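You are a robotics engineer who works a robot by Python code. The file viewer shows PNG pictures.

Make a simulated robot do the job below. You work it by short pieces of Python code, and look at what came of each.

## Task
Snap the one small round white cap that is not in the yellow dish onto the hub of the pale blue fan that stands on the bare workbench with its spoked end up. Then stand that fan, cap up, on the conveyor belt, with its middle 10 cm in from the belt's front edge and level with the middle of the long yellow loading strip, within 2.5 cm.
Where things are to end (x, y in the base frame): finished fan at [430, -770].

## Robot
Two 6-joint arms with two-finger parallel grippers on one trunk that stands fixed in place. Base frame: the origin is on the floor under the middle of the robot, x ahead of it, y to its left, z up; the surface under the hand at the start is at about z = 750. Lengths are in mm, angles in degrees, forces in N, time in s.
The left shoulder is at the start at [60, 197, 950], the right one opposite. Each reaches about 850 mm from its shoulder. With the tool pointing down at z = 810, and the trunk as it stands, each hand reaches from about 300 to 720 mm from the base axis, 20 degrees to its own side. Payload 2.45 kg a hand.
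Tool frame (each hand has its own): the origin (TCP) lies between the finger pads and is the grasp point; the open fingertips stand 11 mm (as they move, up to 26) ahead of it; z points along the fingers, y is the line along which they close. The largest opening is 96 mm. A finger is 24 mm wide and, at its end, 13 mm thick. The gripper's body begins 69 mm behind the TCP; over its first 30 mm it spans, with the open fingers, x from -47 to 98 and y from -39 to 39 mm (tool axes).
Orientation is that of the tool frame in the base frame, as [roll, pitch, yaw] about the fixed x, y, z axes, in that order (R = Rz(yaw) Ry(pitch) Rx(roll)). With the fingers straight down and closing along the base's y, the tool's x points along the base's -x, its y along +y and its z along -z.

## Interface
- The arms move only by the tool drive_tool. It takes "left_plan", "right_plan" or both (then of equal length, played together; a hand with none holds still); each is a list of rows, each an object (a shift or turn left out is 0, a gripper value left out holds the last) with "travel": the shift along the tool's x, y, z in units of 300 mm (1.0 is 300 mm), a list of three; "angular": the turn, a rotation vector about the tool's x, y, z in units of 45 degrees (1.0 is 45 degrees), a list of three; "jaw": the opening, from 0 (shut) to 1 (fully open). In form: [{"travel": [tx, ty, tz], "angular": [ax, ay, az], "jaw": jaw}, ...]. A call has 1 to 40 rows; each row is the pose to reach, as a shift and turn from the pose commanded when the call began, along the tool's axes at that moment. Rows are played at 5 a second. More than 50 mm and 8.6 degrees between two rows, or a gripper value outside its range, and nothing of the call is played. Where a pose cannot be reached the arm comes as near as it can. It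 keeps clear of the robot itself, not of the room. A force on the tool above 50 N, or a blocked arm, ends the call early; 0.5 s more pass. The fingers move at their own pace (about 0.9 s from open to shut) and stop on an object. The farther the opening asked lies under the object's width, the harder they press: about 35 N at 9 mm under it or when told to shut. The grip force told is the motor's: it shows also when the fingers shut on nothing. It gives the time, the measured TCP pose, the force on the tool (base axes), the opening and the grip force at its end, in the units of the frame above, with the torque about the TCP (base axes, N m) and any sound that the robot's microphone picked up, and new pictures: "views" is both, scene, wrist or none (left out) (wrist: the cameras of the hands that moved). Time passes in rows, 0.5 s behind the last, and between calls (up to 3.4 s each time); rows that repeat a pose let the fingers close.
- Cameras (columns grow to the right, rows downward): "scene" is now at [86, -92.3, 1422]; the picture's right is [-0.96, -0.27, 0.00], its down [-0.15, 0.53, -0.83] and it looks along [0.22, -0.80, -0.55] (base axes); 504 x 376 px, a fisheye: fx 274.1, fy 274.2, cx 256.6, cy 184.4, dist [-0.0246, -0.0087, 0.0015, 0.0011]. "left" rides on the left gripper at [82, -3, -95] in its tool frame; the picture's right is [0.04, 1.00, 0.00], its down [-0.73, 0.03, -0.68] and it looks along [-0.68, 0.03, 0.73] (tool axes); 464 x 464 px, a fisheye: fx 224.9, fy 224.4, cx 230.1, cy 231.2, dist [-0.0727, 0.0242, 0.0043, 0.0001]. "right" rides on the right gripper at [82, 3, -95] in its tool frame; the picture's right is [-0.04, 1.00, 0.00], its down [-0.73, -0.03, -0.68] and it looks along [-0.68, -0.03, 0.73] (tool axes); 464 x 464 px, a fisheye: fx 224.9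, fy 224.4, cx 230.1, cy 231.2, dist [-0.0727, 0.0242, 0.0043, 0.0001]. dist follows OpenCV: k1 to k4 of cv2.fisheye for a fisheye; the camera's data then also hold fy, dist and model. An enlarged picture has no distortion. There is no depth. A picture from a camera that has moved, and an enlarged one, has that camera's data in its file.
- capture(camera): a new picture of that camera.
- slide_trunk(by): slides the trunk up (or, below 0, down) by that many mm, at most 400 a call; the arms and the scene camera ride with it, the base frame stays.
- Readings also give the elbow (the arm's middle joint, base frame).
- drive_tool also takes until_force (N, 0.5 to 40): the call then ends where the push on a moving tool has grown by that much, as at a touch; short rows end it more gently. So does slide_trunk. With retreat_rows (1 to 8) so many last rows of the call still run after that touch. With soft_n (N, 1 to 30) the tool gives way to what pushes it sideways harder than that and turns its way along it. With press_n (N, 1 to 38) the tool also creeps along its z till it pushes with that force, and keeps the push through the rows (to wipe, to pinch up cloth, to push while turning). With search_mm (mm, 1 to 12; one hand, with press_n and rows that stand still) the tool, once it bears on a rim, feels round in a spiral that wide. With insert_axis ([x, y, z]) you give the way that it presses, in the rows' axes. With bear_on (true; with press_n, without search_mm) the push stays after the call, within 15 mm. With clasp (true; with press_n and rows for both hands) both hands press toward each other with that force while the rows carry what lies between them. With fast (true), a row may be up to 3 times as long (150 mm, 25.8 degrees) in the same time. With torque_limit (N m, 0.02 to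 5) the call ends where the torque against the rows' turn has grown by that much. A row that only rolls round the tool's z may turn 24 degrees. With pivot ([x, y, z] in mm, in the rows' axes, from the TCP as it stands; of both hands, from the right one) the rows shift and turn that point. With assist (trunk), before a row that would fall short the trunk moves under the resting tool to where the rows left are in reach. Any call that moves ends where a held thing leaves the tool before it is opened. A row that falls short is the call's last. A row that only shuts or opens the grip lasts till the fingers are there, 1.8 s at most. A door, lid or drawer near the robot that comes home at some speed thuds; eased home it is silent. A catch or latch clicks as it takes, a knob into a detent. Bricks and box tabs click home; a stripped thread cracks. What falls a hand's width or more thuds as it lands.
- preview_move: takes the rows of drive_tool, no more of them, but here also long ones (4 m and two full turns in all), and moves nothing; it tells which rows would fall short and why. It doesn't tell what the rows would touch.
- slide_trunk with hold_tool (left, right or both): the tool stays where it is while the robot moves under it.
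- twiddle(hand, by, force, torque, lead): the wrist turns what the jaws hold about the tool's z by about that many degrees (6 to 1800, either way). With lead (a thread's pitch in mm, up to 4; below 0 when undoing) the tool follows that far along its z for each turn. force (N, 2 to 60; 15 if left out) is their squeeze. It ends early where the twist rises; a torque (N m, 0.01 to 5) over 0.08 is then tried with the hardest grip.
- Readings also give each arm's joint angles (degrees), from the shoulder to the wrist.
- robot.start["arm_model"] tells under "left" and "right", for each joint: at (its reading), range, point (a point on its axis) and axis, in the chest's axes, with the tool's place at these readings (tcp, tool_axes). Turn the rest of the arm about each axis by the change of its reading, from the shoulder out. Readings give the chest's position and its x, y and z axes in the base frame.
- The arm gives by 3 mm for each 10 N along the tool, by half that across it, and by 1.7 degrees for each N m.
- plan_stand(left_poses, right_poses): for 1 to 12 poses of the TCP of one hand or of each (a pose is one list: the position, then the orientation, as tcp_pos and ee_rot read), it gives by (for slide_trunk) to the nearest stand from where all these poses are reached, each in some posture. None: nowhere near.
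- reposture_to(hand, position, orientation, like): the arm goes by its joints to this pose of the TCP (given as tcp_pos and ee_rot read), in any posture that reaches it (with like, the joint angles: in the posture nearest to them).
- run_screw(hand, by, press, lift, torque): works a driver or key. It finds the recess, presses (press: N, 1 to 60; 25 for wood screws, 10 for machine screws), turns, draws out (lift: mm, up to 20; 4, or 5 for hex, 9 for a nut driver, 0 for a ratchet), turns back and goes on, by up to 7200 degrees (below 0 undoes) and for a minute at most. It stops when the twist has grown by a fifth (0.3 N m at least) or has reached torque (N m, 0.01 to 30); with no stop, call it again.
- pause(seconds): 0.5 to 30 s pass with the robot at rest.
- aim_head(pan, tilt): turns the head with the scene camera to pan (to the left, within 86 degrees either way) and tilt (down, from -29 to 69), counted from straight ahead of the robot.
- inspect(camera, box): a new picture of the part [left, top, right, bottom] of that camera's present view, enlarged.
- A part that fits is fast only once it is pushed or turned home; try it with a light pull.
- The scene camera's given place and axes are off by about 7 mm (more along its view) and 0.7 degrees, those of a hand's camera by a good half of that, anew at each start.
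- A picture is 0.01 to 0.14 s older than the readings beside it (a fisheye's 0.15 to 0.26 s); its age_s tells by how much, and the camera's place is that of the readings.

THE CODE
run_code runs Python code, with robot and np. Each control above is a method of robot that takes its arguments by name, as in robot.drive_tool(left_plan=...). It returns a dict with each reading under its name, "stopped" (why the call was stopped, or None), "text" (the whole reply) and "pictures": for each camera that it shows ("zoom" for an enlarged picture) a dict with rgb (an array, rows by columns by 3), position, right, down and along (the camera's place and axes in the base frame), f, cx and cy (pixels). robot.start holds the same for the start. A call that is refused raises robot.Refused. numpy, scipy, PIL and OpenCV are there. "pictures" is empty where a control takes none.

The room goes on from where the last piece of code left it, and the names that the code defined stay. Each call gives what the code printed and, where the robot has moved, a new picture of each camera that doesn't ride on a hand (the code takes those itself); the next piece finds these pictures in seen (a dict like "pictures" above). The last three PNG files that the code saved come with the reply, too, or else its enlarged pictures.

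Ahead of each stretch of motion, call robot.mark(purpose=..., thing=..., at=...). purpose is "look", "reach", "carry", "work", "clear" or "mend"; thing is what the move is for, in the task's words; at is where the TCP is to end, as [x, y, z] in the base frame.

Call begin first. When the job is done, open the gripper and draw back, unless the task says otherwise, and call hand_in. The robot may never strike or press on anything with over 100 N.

Request:
begin()

```text
The code runs in /workdir/runs/start0.
t: 0.0
left_tcp_pos: [438.8, -4.1, 1047.2]
left_ee_rot: [179.9, 0.0, 180.0]
left_ft_force: [1.0, 0.0, -0.1]
left_wrist_torque: [0.01, -0.02, -0.03]
left_gripper_width: 96.2
left_grasp_force: 0.1
left_joint angles: [-38.3, 29.8, 0.0, 75.3, -15.6, 87.7, 40.7]
left_elbow: [215.0, 175.2, 1248.2]
right_tcp_pos: [287.1, -412.3, 1102.0]
right_ee_rot: [-179.9, -0.1, 180.0]
right_ft_force: [0.2, 0.7, -0.2]
right_wrist_torque: [0.02, -0.01, -0.02]
right_gripper_width: 95.7
right_grasp_force: 0.1
right_joint angles: [17.8, -11.8, 0.0, 90.5, -19.1, 94.7, -20.5]
right_elbow: [27.9, -304.5, 1265.5]
trunk travel left (down, up): [-425.0, 165.0]
chest position: [-0.0, 0.4, 947.9]
chest axes: [[1.0, -0.0004, -0.0004], [0.0004, 1.0, 0.0], [0.0004, 0.0, 1.0]]
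head pan, tilt: [-74.6, 33.5]
at 0 s; pictures: scene
```

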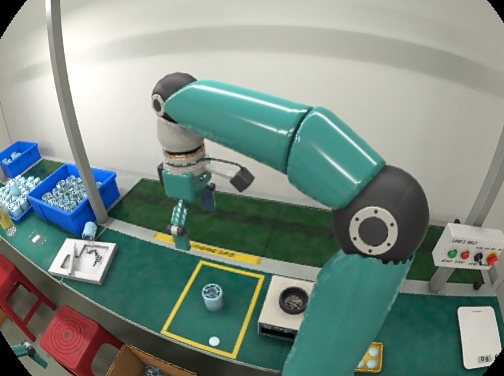

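```python
print(robot.start.keys())
print(robot.start['text'] if 'text' in robot.start else '')
print(robot.start['arm_model'])
from PIL import Image
import cv2
def save(p,name,s=1):
    im=Image.fromarray(p['rgb'])
    if s!=1: im=im.resize((im.width*s,im.height*s),Image.LANCZOS)
    im.save(name)
p=robot.start['pictures']['scene']
print({k:v for k,v in p.items() if k!='rgb'})
save(p,'s0.png',3)
z=robot.inspect(camera='scene',box=[150,225,290,365])
print(z['text'])
print({k:v for k,v in z['pictures']['zoom'].items() if k!='rgb'})
save(z['pictures']['zoom'],'z0.png')
r=robot.capture(camera='right')
print({k:v for k,v in r['pictures']['right'].items() if k!='rgb'})
save(r['pictures']['right'],'r0.png',2)
```

```text
dict_keys(['stopped', 'text', 't', 'left_tcp_pos', 'left_ee_rot', 'left_ft_force', 'left_wrist_torque', 'left_gripper_width', 'left_grasp_force', 'left_joint angles', 'left_elbow', 'right_tcp_pos', 'right_ee_rot', 'right_ft_force', 'right_wrist_torque', 'right_gripper_width', 'right_grasp_force', 'right_joint angles', 'right_elbow', 'trunk travel left (down, up)', 'chest position', 'chest axes', 'head pan, tilt', 'pictures', 'arm_model'])
t: 0.0
left_tcp_pos: [438.8, -4.1, 1047.2]
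left_ee_rot: [179.9, 0.0, 180.0]
left_ft_force: [1.0, 0.0, -0.1]
left_wrist_torque: [0.01, -0.02, -0.03]
left_gripper_width: 96.2
left_grasp_force: 0.1
left_joint angles: [-38.3, 29.8, 0.0, 75.3, -15.6, 87.7, 40.7]
left_elbow: [215.0, 175.2, 1248.2]
right_tcp_pos: [287.1, -412.3, 1102.0]
right_ee_rot: [-179.9, -0.1, 180.0]
right_ft_force: [0.2, 0.7, -0.2]
right_wrist_torque: [0.02, -0.01, -0.02]
right_gripper_width: 95.7
right_grasp_force: 0.1
right_joint angles: [17.8, -11.8, 0.0, 90.5, -19.1, 94.7, -20.5]
right_elbow: [27.9, -304.5, 1265.5]
trunk travel left (down, up): [-425.0, 165.0]
chest position: [-0.0, 0.4, 947.9]
chest axes: [[1.0, -0.0004, -0.0004], [0.0004, 1.0, 0.0], [0.0004, 0.0, 1.0]]
head pan, tilt: [-74.6, 33.5]
{'left': {'at': [-38.28, 29.82, 0.0, 75.34, -15.62, 87.66, 40.66], 'range': [[-129.0, 129.0], [-84.0, 118.0], [0.0, 0.0], [2.0, 147.0], [-164.0, 164.0], [-115.0, 115.0], [-172.0, 172.0]], 'point': [[59.7, 143.0, -147.0], [59.6, 197.2, 1.5], [98.8, 198.0, 94.0], [214.4, 176.0, 299.8], [290.8, 122.9, 330.2], [437.7, -3.4, 322.4], [437.8, -3.5, 252.4]], 'axis': [[-0.0004, 0.3429, 0.9394], [0.6196, 0.7374, -0.269], [0.0, 0.0, 0.0], [0.6196, 0.7374, -0.269], [-0.7577, 0.6514, 0.0403], [0.6519, 0.7583, 0.0002], [-0.0005, 0.0002, 1.0]], 'slides': [False, False, False, False, False, False, False], 'tcp': [437.8, -3.5, 100.8], 'tool_axes': [[-1.0, 0.0005, -0.0005], [0.0005, 1.0, -0.0002], [0.0005, -0.0002, -1.0]]}, 'right': {'at': [17.79, -11.85, 0.0, 90.48, -19.11, 94.72, -20.47], 'range': [[-129.0, 129.0], [-84.0, 118.0], [0.0, 0.0], [2.0, 147.0], [-164.0, 164.0], [-115.0, 115.0], [-172.0, 172.0]], 'point': [[59.7, -142.9, -147.0], [59.6, -197.2, 1.5], [40.0, -225.0, 96.0], [27.1, -302.3, 319.7], [105.7, -344.0, 360.7], [286.7, -411.7, 376.7], [286.7, -411.7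, 306.7]], 'axis': [[0.0004, 0.3429, -0.9394], [0.3054, 0.8945, 0.3266], [0.0, 0.0, 0.0], [0.3054, 0.8945, 0.3266], [0.9335, -0.349, 0.0828], [0.3502, 0.9367, 0.0003], [0.0005, 0.0001, -1.0]], 'slides': [False, False, False, False, False, False, False], 'tcp': [286.8, -411.7, 155.1], 'tool_axes': [[-1.0, 0.0004, -0.0005], [0.0004, 1.0, 0.0001], [0.0005, 0.0001, -1.0]]}}
{'position': array([  86. ,  -92.3, 1422. ]), 'right': array([-9.640e-01, -2.659e-01,  4.000e-04]), 'down': array([-0.147 ,  0.5318, -0.834 ]), 'along': array([ 0.2216, -0.804 , -0.5518]), 'f': 274.1, 'cx': 256.6, 'cy': 184.4, 'fy': 274.2, 'dist': array([-0.0246, -0.0087,  0.0015,  0.0011]), 'model': 'fisheye', 'age_s': 0.254}
2.63 times; it has an f, cx and cy of its own
{'position': array([  86. ,  -92.3, 1422. ]), 'right': array([-9.640e-01, -2.659e-01,  4.000e-04]), 'down': array([-0.147 ,  0.5318, -0.834 ]), 'along': array([ 0.2216, -0.804 , -0.5518]), 'f': 720.6, 'cx': 379.6, 'cy': -108.4, 'age_s': 0.254}
{'position': array([ 205.6, -407.1, 1196.5]), 'right': array([ 3.990e-02,  9.992e-01, -7.000e-04]), 'down': array([ 0.7336, -0.0288,  0.679 ]), 'along': array([ 0.6784, -0.0277, -0.7341]), 'f': 224.9, 'cx': 230.1, 'cy': 231.2, 'fy': 224.4, 'dist': array([-0.0727,  0.0242,  0.0043,  0.0001]), 'model': 'fisheye', 'age_s': 0.23}
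at 0 s; pictures: s0.png, z0.png, r0.png
```

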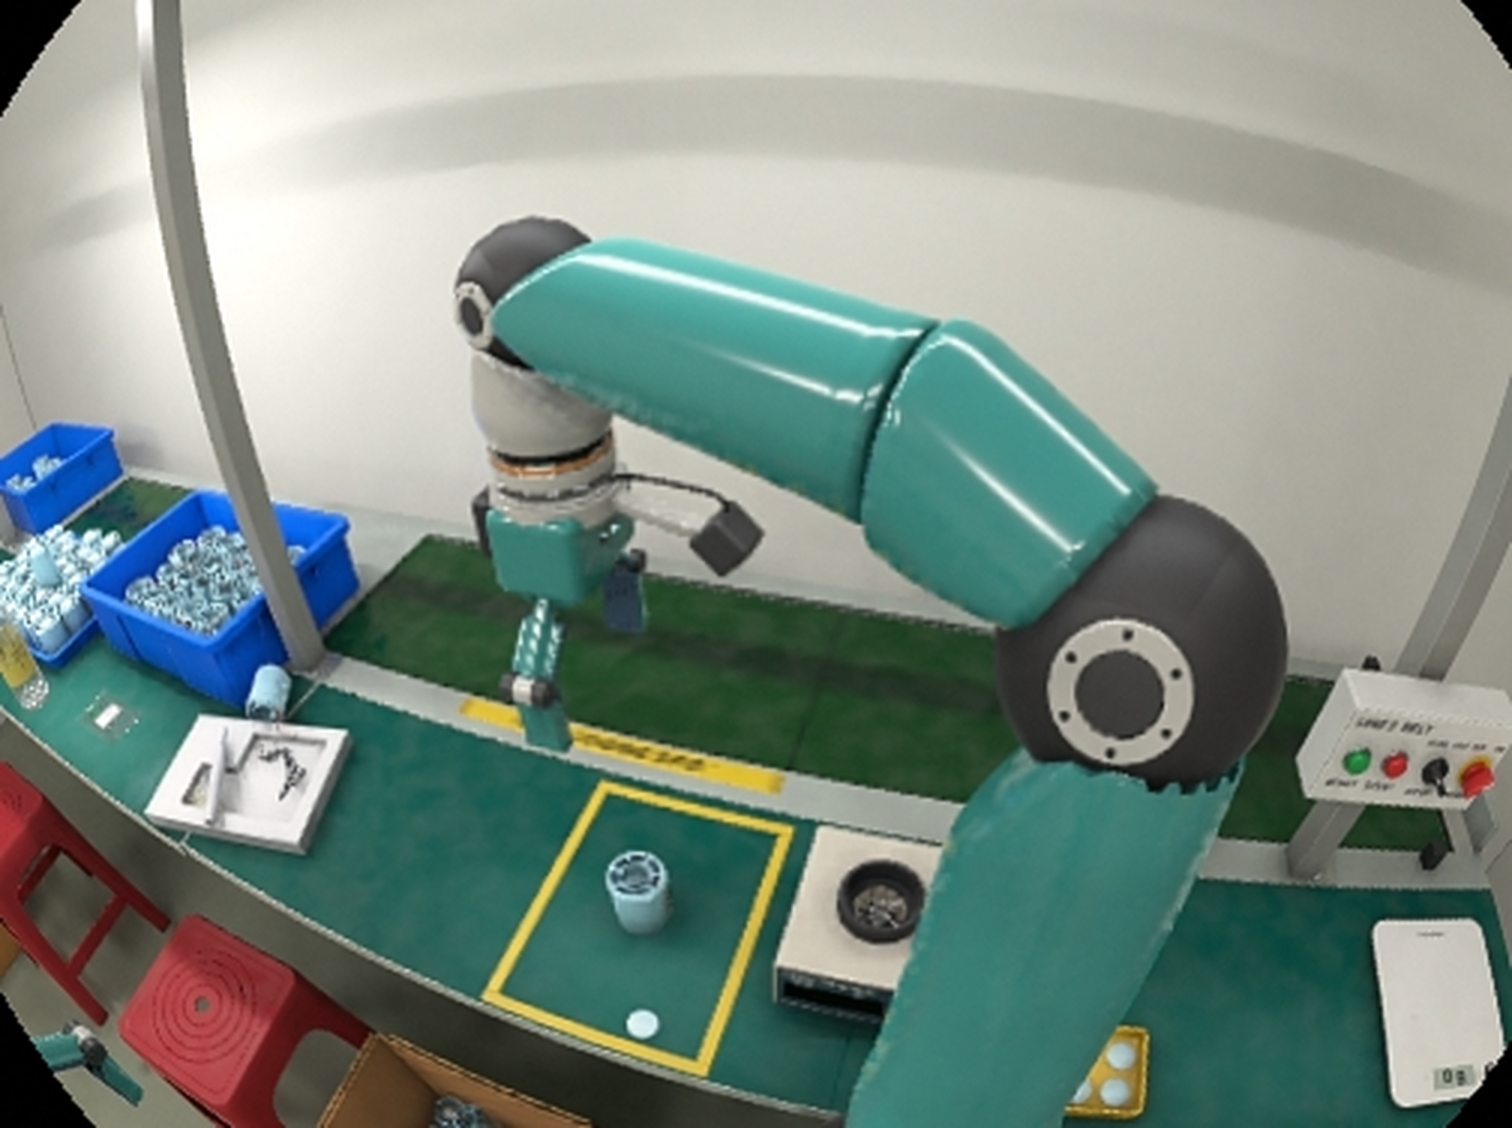

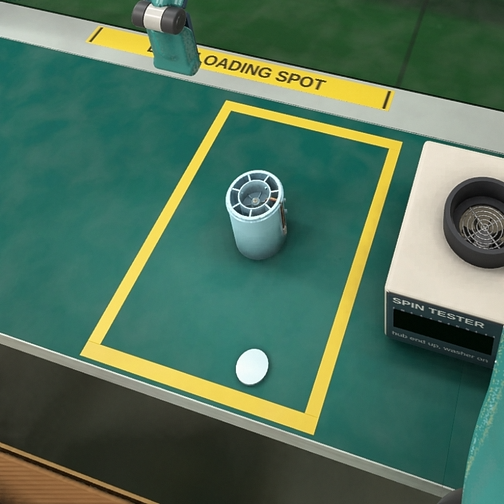

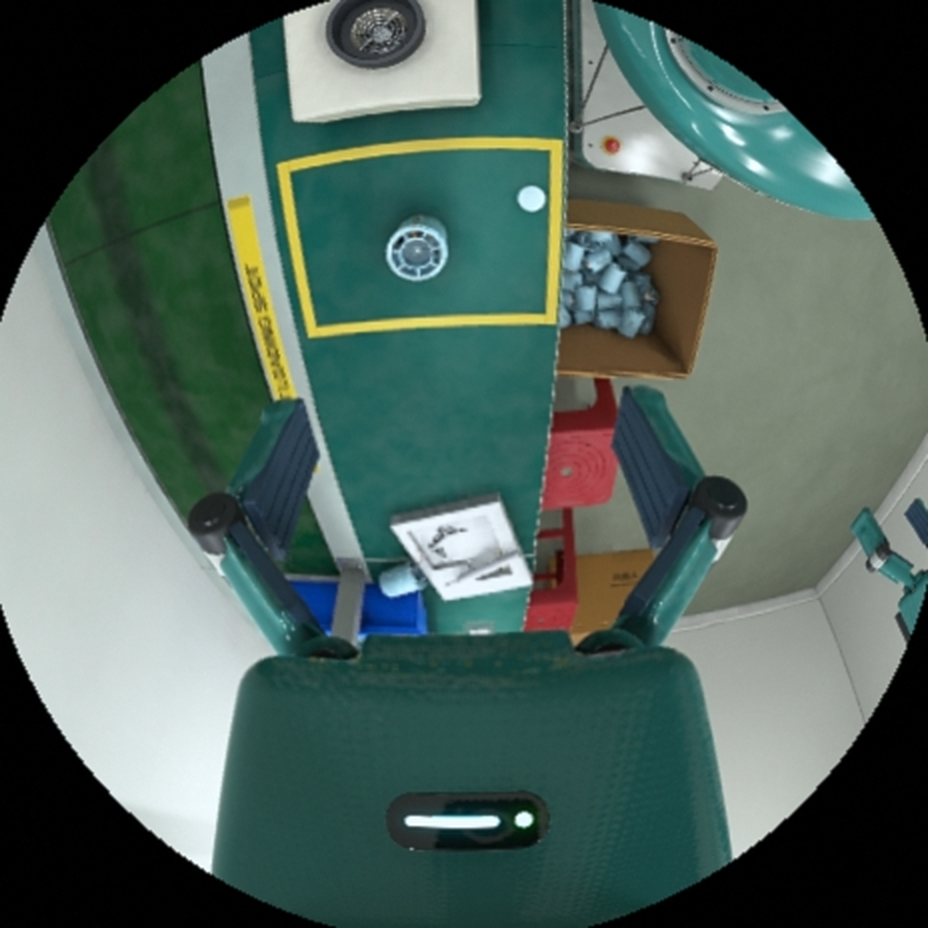

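```python
Z={}
def zoom(cam,box,name):
    z=robot.inspect(camera=cam,box=box)['pictures']['zoom']
    Z[name]=z
    save(z,name+'.png',2)
    print(name,z['rgb'].shape,{k:v for k,v in z.items() if k!='rgb'})
    return z
zoom('scene',[185,272,241,328],'sf')
zoom('right',[180,96,236,152],'rf')
zoom('right',[245,80,285,120],'rc')
```

```text
sf (504, 504, 3) {'position': array([  86. ,  -92.3, 1422. ]), 'right': array([-9.640e-01, -2.659e-01,  4.000e-04]), 'down': array([-0.147 ,  0.5318, -0.834 ]), 'along': array([ 0.2216, -0.804 , -0.5518]), 'f': 1880.1, 'cx': 588.6, 'cy': -625.2, 'age_s': 0.254}
rf (464, 464, 3) {'position': array([ 205.6, -407.1, 1196.5]), 'right': array([ 3.990e-02,  9.992e-01, -7.000e-04]), 'down': array([ 0.7336, -0.0288,  0.679 ]), 'along': array([ 0.6784, -0.0277, -0.7341]), 'f': 1305.5, 'cx': 387.5, 'cy': 949.9, 'age_s': 0.23}
rc (464, 464, 3) {'position': array([ 205.6, -407.1, 1196.5]), 'right': array([ 3.990e-02,  9.992e-01, -7.000e-04]), 'down': array([ 0.7336, -0.0288,  0.679 ]), 'along': array([ 0.6784, -0.0277, -0.7341]), 'f': 1513.3, 'cx': -59.9, 'cy': 1299.7, 'age_s': 0.23}
at 0 s; pictures: sf.png, rf.png, rc.png
```

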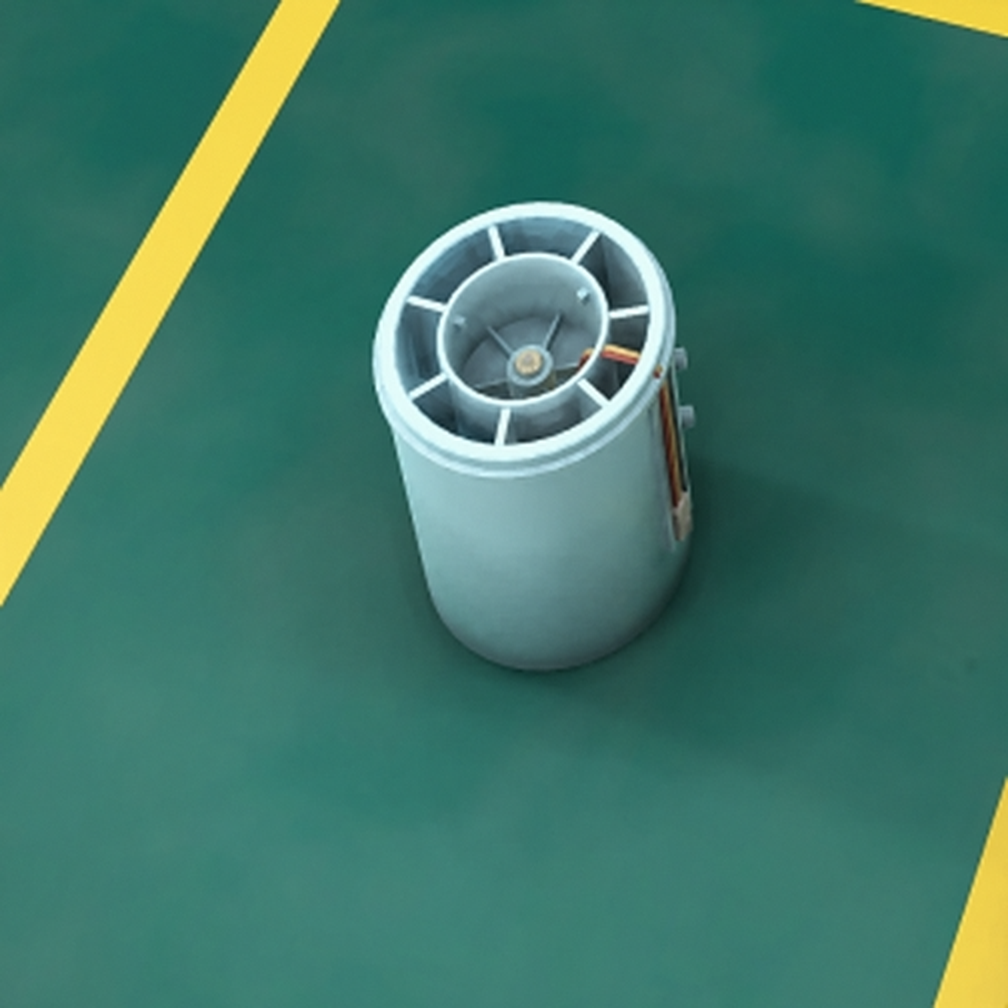

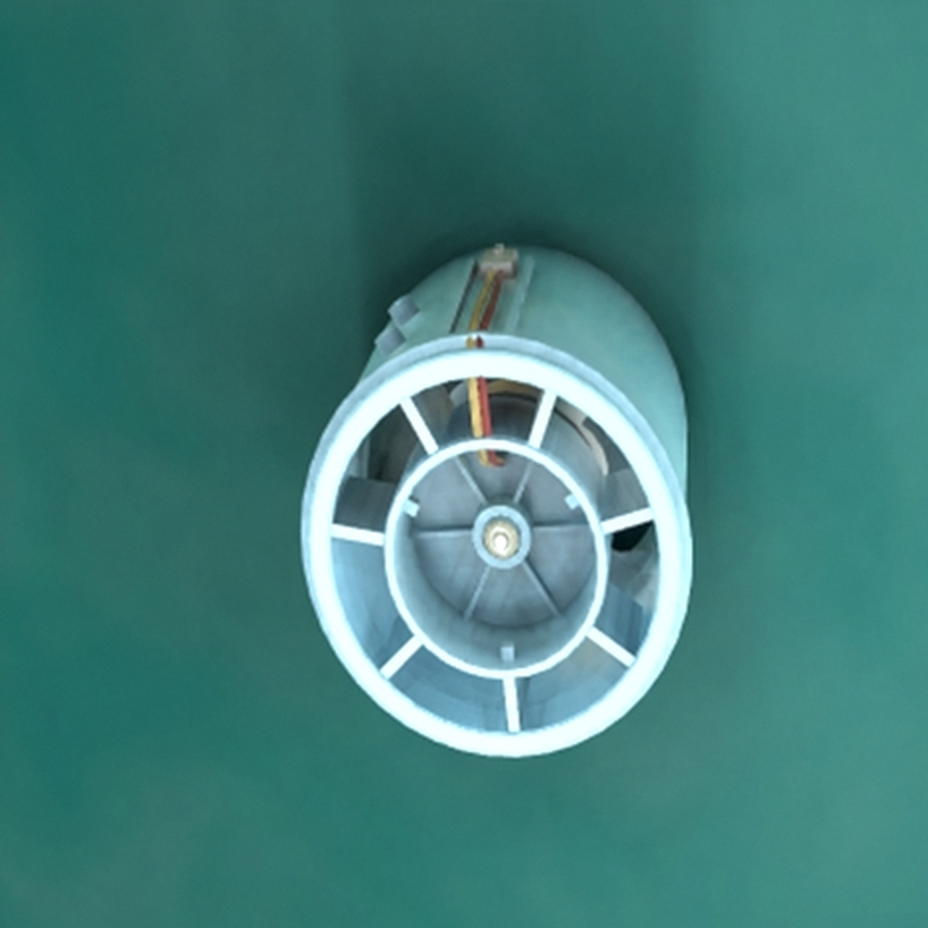

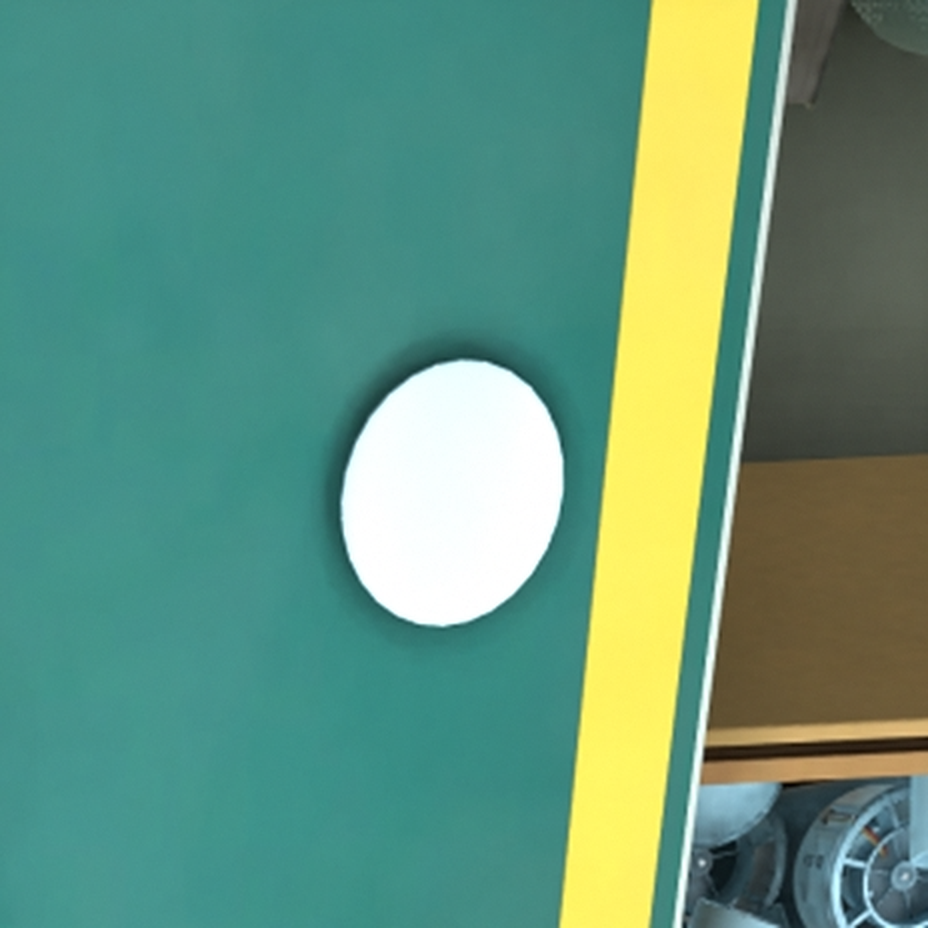

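```python
zoom('scene',[194,322,234,362],'sc')
zoom('scene',[345,330,390,375],'sd')
r=robot.capture(camera='left'); save(r['pictures']['left'],'l0.png',2); L0=r['pictures']['left']
print({k:v for k,v in L0.items() if k!='rgb'})
```

```text
sc (504, 504, 3) {'position': array([  86. ,  -92.3, 1422. ]), 'right': array([-9.640e-01, -2.659e-01,  4.000e-04]), 'down': array([-0.147 ,  0.5318, -0.834 ]), 'along': array([ 0.2216, -0.804 , -0.5518]), 'f': 1880.1, 'cx': 599.1, 'cy': -1011.0, 'age_s': 0.254}
sd (504, 504, 3) {'position': array([  86. ,  -92.3, 1422. ]), 'right': array([-9.640e-01, -2.659e-01,  4.000e-04]), 'down': array([-0.147 ,  0.5318, -0.834 ]), 'along': array([ 0.2216, -0.804 , -0.5518]), 'f': 1454.4, 'cx': -515.2, 'cy': -903.3, 'age_s': 0.254}
{'position': array([ 355.6,   -6.8, 1141.5]), 'right': array([-3.850e-02,  9.992e-01,  2.000e-04]), 'down': array([0.7333, 0.0281, 0.6793]), 'along': array([ 0.6788,  0.0263, -0.7339]), 'f': 224.9, 'cx': 230.1, 'cy': 231.2, 'fy': 224.4, 'dist': array([-0.0727,  0.0242,  0.0043,  0.0001]), 'model': 'fisheye', 'age_s': 0.176}
at 0 s; pictures: sc.png, sd.png, l0.png
```

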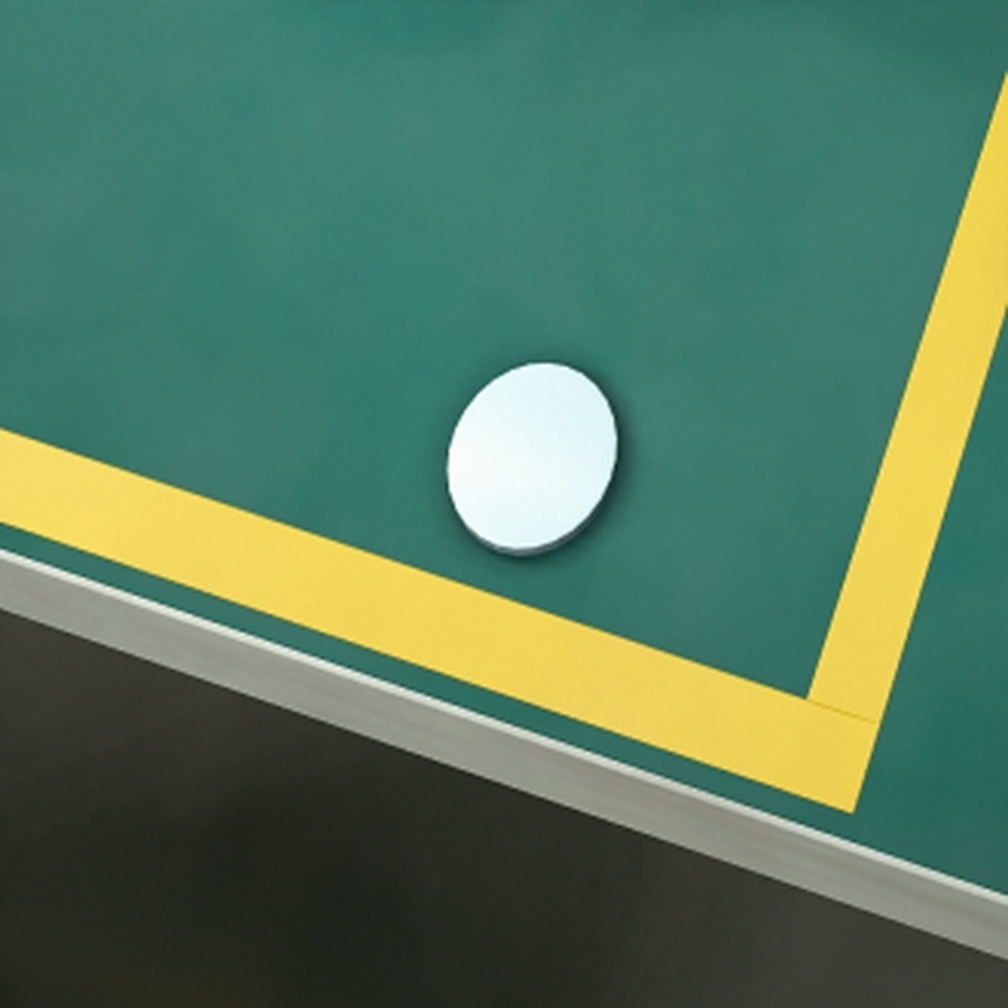

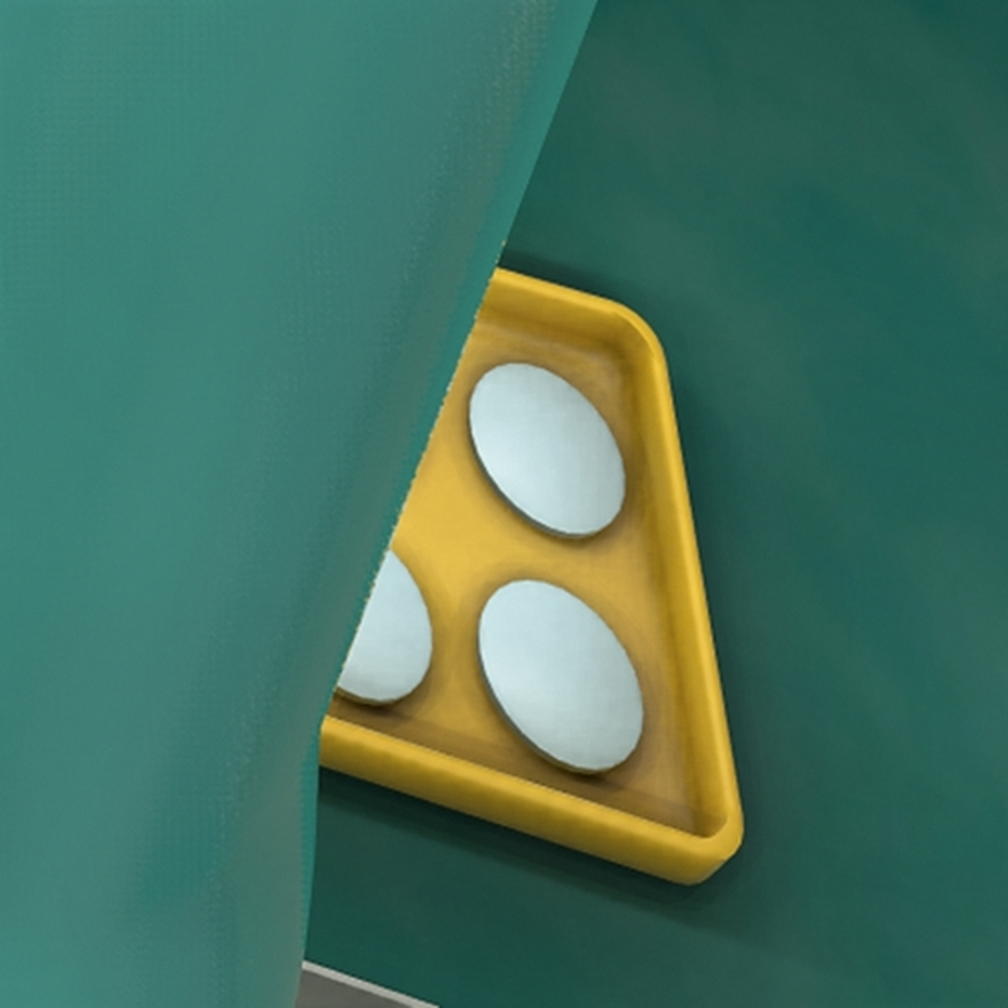

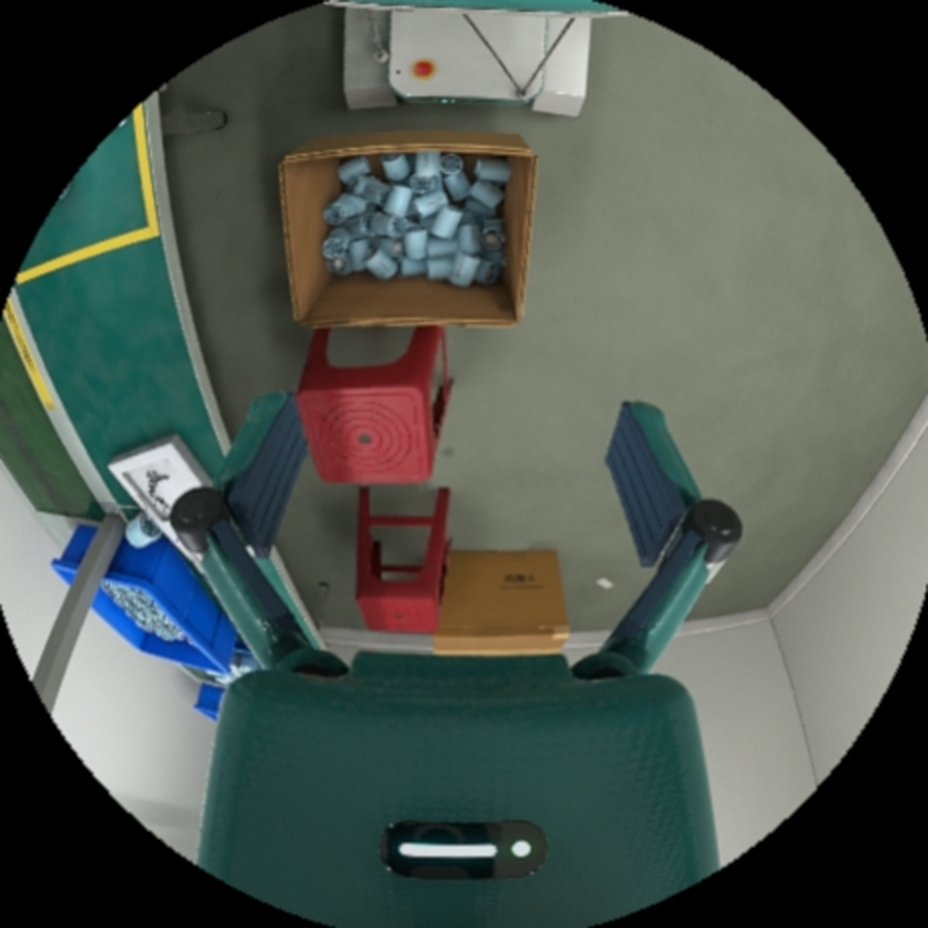

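```python
from scipy.spatial.transform import Rotation as Rot
from scipy.optimize import least_squares
def ray(p,u,v):
    x=(u-p['cx'])/p['f']; y=(v-p['cy'])/p.get('fy',p['f'])
    if p.get('model')=='fisheye':
        td=np.hypot(x,y); t=td; k=p['dist']
        for _ in range(20):
            t=td/(1+k[0]*t**2+k[1]*t**4+k[2]*t**6+k[3]*t**8)
        d=np.array([np.sin(t)*x/td,np.sin(t)*y/td,np.cos(t)])
    else: d=np.array([x,y,1.])
    w=d[0]*p['right']+d[1]*p['down']+d[2]*p['along']
    return np.array(p['position'],float),w/np.linalg.norm(w)
def proj(p,X):
    X=np.atleast_2d(X)-p['position']
    x,y,z=X@p['right'],X@p['down'],X@p['along']
    if p.get('model')=='fisheye':
        r=np.hypot(x,y); t=np.arctan2(r,z); k=p['dist']
        td=t*(1+k[0]*t**2+k[1]*t**4+k[2]*t**6+k[3]*t**8)
        return np.c_[p['cx']+p['f']*td*x/r,p['cy']+p['fy']*td*y/r]
    return np.c_[p['cx']+p['f']*x/z,p['cy']+p['f']*y/z]
def atz(p,u,v,z):
    o,d=ray(p,u,v); return o+d*(z-o[2])/d[2]
def tri(*rs):
    A=np.zeros((3,3));b=np.zeros(3)
    for o,d in rs:
        M=np.eye(3)-np.outer(d,d);A+=M;b+=M@o
    X=np.linalg.solve(A,b)
    return X,[float(np.linalg.norm(np.cross(X-o,d))) for o,d in rs]
def h(u,v): return ((u+.5)/2-.5,(v+.5)/2-.5)
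np.set_printoptions(precision=2,suppress=True)
print('hub',tri(ray(Z['sf'],*h(524,329)),ray(Z['rf'],*h(496,558))))
print('shaft',tri(ray(Z['sf'],*h(529,361)),ray(Z['rf'],*h(501,539))))
print('cap',tri(ray(Z['sc'],*h(532,456)),ray(Z['rc'],*h(453,493))))
zoom('right',[255,55,295,95],'rk')
zoom('right',[130,135,190,195],'rk2')
zoom('scene',[150,225,270,285],'sl')
```

```text
hub (array([ 306.81, -449.11,  819.68]), [2.07200534114585, 2.072005341145846])
shaft (array([ 307.05, -449.27,  809.84]), [2.1811718233057866, 2.1811718233056294])
cap (array([ 268.66, -340.37,  748.95]), [1.9665184820372155, 1.9665184820373258])
rk (464, 464, 3) {'position': array([ 205.6, -407.1, 1196.5]), 'right': array([ 0.04,  1.  , -0.  ]), 'down': array([ 0.73, -0.03,  0.68]), 'along': array([ 0.68, -0.03, -0.73]), 'f': 1181.4, 'cx': -87.7, 'cy': 1316.4, 'age_s': 0.23}
rk2 (464, 464, 3) {'position': array([ 205.6, -407.1, 1196.5]), 'right': array([ 0.04,  1.  , -0.  ]), 'down': array([ 0.73, -0.03,  0.68]), 'along': array([ 0.68, -0.03, -0.73]), 'f': 1337.3, 'cx': 707.9, 'cy': 682.9, 'age_s': 0.23}
sl (504, 504, 3) {'position': array([  86. ,  -92.3, 1422. ]), 'right': array([-0.96, -0.27,  0.  ]), 'down': array([-0.15,  0.53, -0.83]), 'along': array([ 0.22, -0.8 , -0.55]), 'f': 1036.2, 'cx': 450.2, 'cy': -38.4, 'age_s': 0.254}
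at 0 s; pictures: rk.png, rk2.png, sl.png
```

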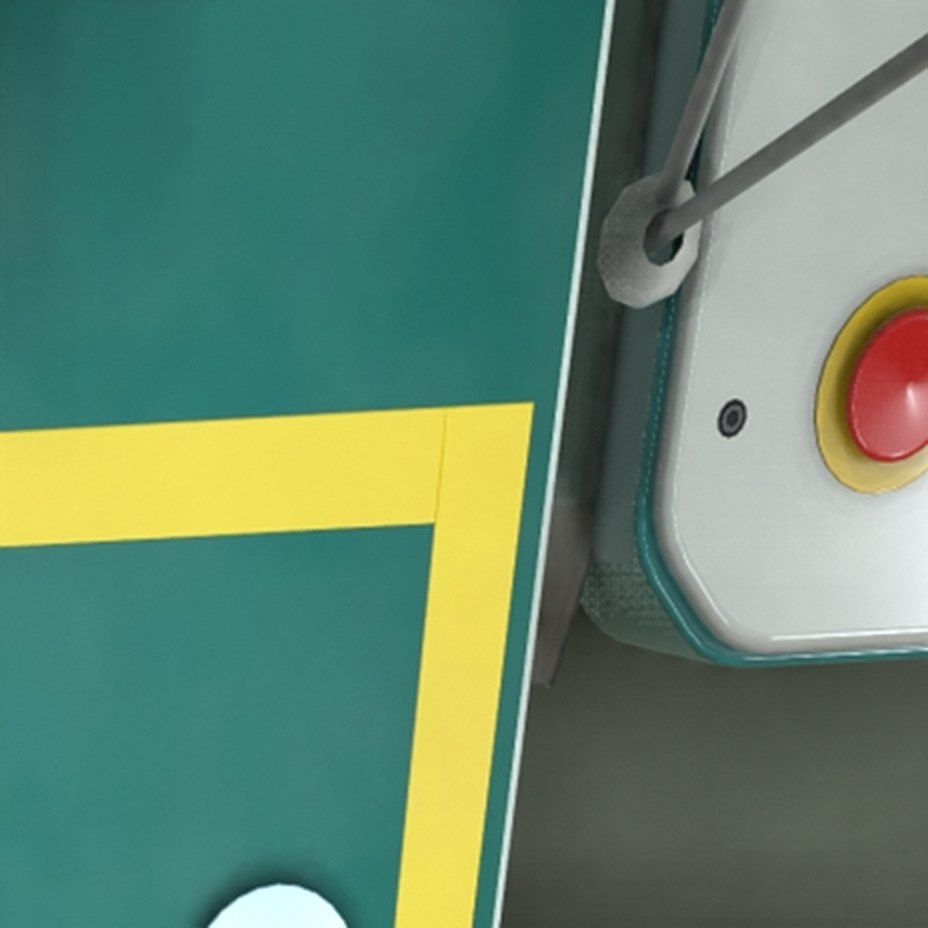

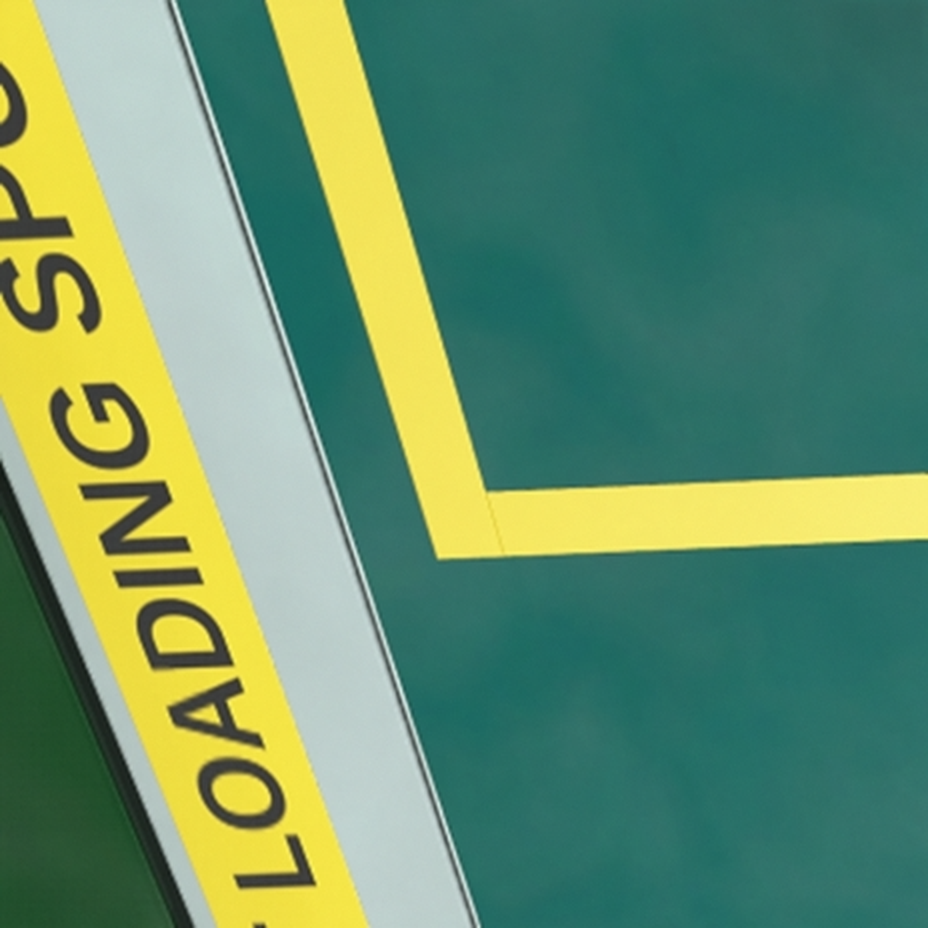

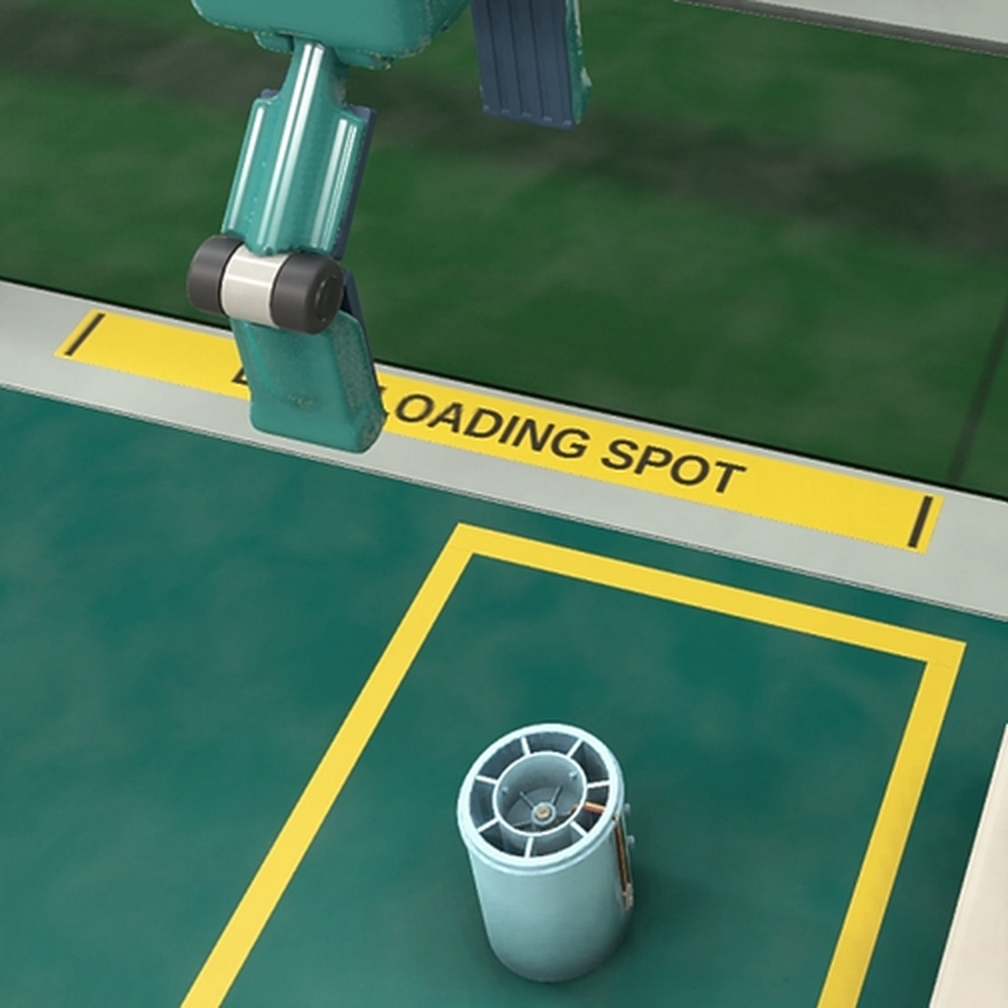

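```python
print('corner near',tri(ray(Z['sc'],*h(854,813)),ray(Z['rk'],*h(533,402))))
print('corner near in',tri(ray(Z['sc'],*h(807,698)),ray(Z['rk'],*h(435,523))))
print('corner far',tri(ray(Z['sl'],*h(459,523)),ray(Z['rk2'],*h(438,559))))
for uv in [(90,311),(56,355),(942,495),(927,553),(500,390),(400,363)]:
    print(uv,atz(Z['sl'],*h(*uv),750))
from scipy.ndimage import map_coordinates, gaussian_filter
def edge_pts(p,c,r0,r1,z,sign,ch=0,n=90,ang=None,sig=0.7):
    # sample radially in plane z about c, find strongest gradient with sign; return pixel pts
    g=gaussian_filter(p['rgb'][...,ch].astype(float),sig)
    out=[]
    for a in (np.linspace(0,2*np.pi,n,endpoint=False) if ang is None else ang):
        rr=np.linspace(r0,r1,120)
        X=np.c_[c[0]+rr*np.cos(a),c[1]+rr*np.sin(a),np.full_like(rr,z)]
        uv=proj(p,X)
        val=map_coordinates(g,[uv[:,1],uv[:,0]],order=3,mode='nearest')
        d=np.gradient(val)*sign
        i=np.argmax(d)
        if 1<i<118: out.append(uv[i])
    return np.array(out)
def fitc(p,uv,z):
    P=np.array([atz(p,u,v,z) for u,v in uv])[:,:2]
    f=lambda q: np.linalg.norm(P-q[:2],axis=1)-q[2]
    m=P.mean(0)
    s=least_squares(f,[*m,np.linalg.norm(P-m,axis=1).mean()],loss='soft_l1',f_scale=0.1)
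    return s.x,np.median(abs(f(s.x)))
for nm,uv in [('rc',(453,493)),('sc',(532,456))]:
    c=atz(Z[nm],*h(*uv),753); e=edge_pts(Z[nm],c,10,22,753,-1); print(nm,fitc(Z[nm],e,753))
for nm,uv in [('rf',(496,558)),('sf',(524,329))]:
    c=atz(Z[nm],*h(*uv),822)
    for a,b,s in [(13,16,1),(14.5,18,-1),(20,24,1),(24,29,-1)]:
        e=edge_pts(Z[nm],c,a,b,822,s); print(nm,a,b,len(e),fitc(Z[nm],e,822))
```

```text
corner near (array([ 202.65, -309.37,  743.42]), [2.2600424669049293, 2.2600424669049746])
corner near in (array([ 214.73, -321.49,  744.4 ]), [2.2615466959943564, 2.2615466959943555])
corner far (array([ 405.45, -582.41,  767.81]), [1.9488083052649827, 1.9488083052650385])
(90, 311) [ 628.42 -662.48  750.  ]
(56, 355) [ 626.93 -634.06  750.  ]
(942, 495) [ 225.23 -661.97  750.  ]
(927, 553) [ 223.58 -631.43  750.  ]
(500, 390) [ 426.76 -667.41  750.  ]
(400, 363) [ 476.5  -670.53  750.  ]
rc (array([ 270.29, -340.6 ,   13.35]), np.float64(0.02615791253357802))
sc (array([ 265.75, -339.51,   13.55]), np.float64(0.03811972995486368))
rf 13 16 79 (array([ 308.79, -448.69,   13.53]), np.float64(0.02786369199687222))
rf 14.5 18 62 (array([ 308.57, -448.66,   14.82]), np.float64(0.0754486983045437))
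rf 20 24 90 (array([ 308.82, -448.68,   21.77]), np.float64(0.03848602601173745))
rf 24 29 86 (array([ 307.98, -448.42,   25.76]), np.float64(0.03591016104016731))
sf 13 16 90 (array([ 304.21, -448.05,   13.9 ]), np.float64(0.036830186615464555))
sf 14.5 18 81 (array([ 304.21, -448.04,   15.04]), np.float64(0.038447541823375175))
sf 20 24 90 (array([ 304.29, -448.07,   22.31]), np.float64(0.04583761701690747))
sf 24 29 90 (array([ 304.26, -448.06,   25.39]), np.float64(0.18567190152134394))
at 0 s; pictures: none, as the robot has not moved
```

```python
S={'r':robot.start}
def Rof(e): return Rot.from_euler('xyz',e,degrees=True)
def meas():
    r=S['r']; return np.array(r['right_tcp_pos'],float),Rof(r['right_ee_rot'])
def tool(az=0,tilt=0):
    # fingers down, leaning outward by tilt toward azimuth az; camera on the robot's side
    return Rot.from_euler('z',az,degrees=True)*Rot.from_euler('y',-tilt,degrees=True)*Rof([180,0,180])
def rows(poses,base=None):
    p0,R0=base if base is not None else meas()
    out=[]
    for p,R,j in poses:
        d={'travel':(R0.inv().apply(np.array(p,float)-p0)/300).tolist(),'angular':((R0.inv()*R).as_rotvec(degrees=True)/45).tolist()}
        if j is not None: d['jaw']=float(j)
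        out.append(d)
    return out
print(tool(0,30).as_matrix())
D=tool()
for tl in (0,20,25,30):
    pv=robot.preview_move(right_plan=rows([([270,-340,830],D,.4),([270,-340,776],D,.4),([270,-340,870],D,.4),([308,-449,870],D,.4),([308,-449,846],D,.4),([308,-449,870],tool(-15,tl),.8),([308,-449,795],tool(-15,tl),.8),([308,-449,840],tool(-15,tl),.8),([430,-770,840],tool(-55,tl),.8),([430,-770,795],tool(-55,tl),.8)]))
    print(tl,pv['text'])
zoom('right',[110,185,180,255],'rfl')
zoom('right',[290,180,360,250],'rfr')
zoom('right',[105,65,165,125],'rk3')
```

```text
[[-0.87  0.    0.5 ]
 [ 0.    1.    0.  ]
 [-0.5   0.   -0.87]]
0 right hand would fall short: row 9, 10 (row 9: the arm is stretched; short by 69.0 mm and 8.0 degrees; no clear posture reaches the last pose from here; it does with the tool turned by [-25.0, -17.0, 0.0] degrees about the base axes; with assist the robot looks for a place from which the rows are in reach)
20 every row is in reach
25 right hand would fall short: row 8 (row 8: the arm can't take that pose from this posture; short by 41.0 mm and 0.0 degrees; another posture of the arm reaches the last pose; with assist the robot looks for a place from which the rows are in reach)
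30 every row is in reach
rfl (464, 464, 3) {'position': array([ 205.6, -407.1, 1196.5]), 'right': array([ 0.04,  1.  , -0.  ]), 'down': array([ 0.73, -0.03,  0.68]), 'along': array([ 0.68, -0.03, -0.73]), 'f': 1188.7, 'cx': 734.5, 'cy': 301.6, 'age_s': 0.23}
rfr (464, 464, 3) {'position': array([ 205.6, -407.1, 1196.5]), 'right': array([ 0.04,  1.  , -0.  ]), 'down': array([ 0.73, -0.03,  0.68]), 'along': array([ 0.68, -0.03, -0.73]), 'f': 1121.2, 'cx': -308.2, 'cy': 329.4, 'age_s': 0.23}
rk3 (464, 464, 3) {'position': array([ 205.6, -407.1, 1196.5]), 'right': array([ 0.04,  1.  , -0.  ]), 'down': array([ 0.73, -0.03,  0.68]), 'along': array([ 0.68, -0.03, -0.73]), 'f': 749.3, 'cx': 683.2, 'cy': 870.5, 'age_s': 0.23}
at 0 s; pictures: scene, rfl.png, rfr.png, rk3.png
```

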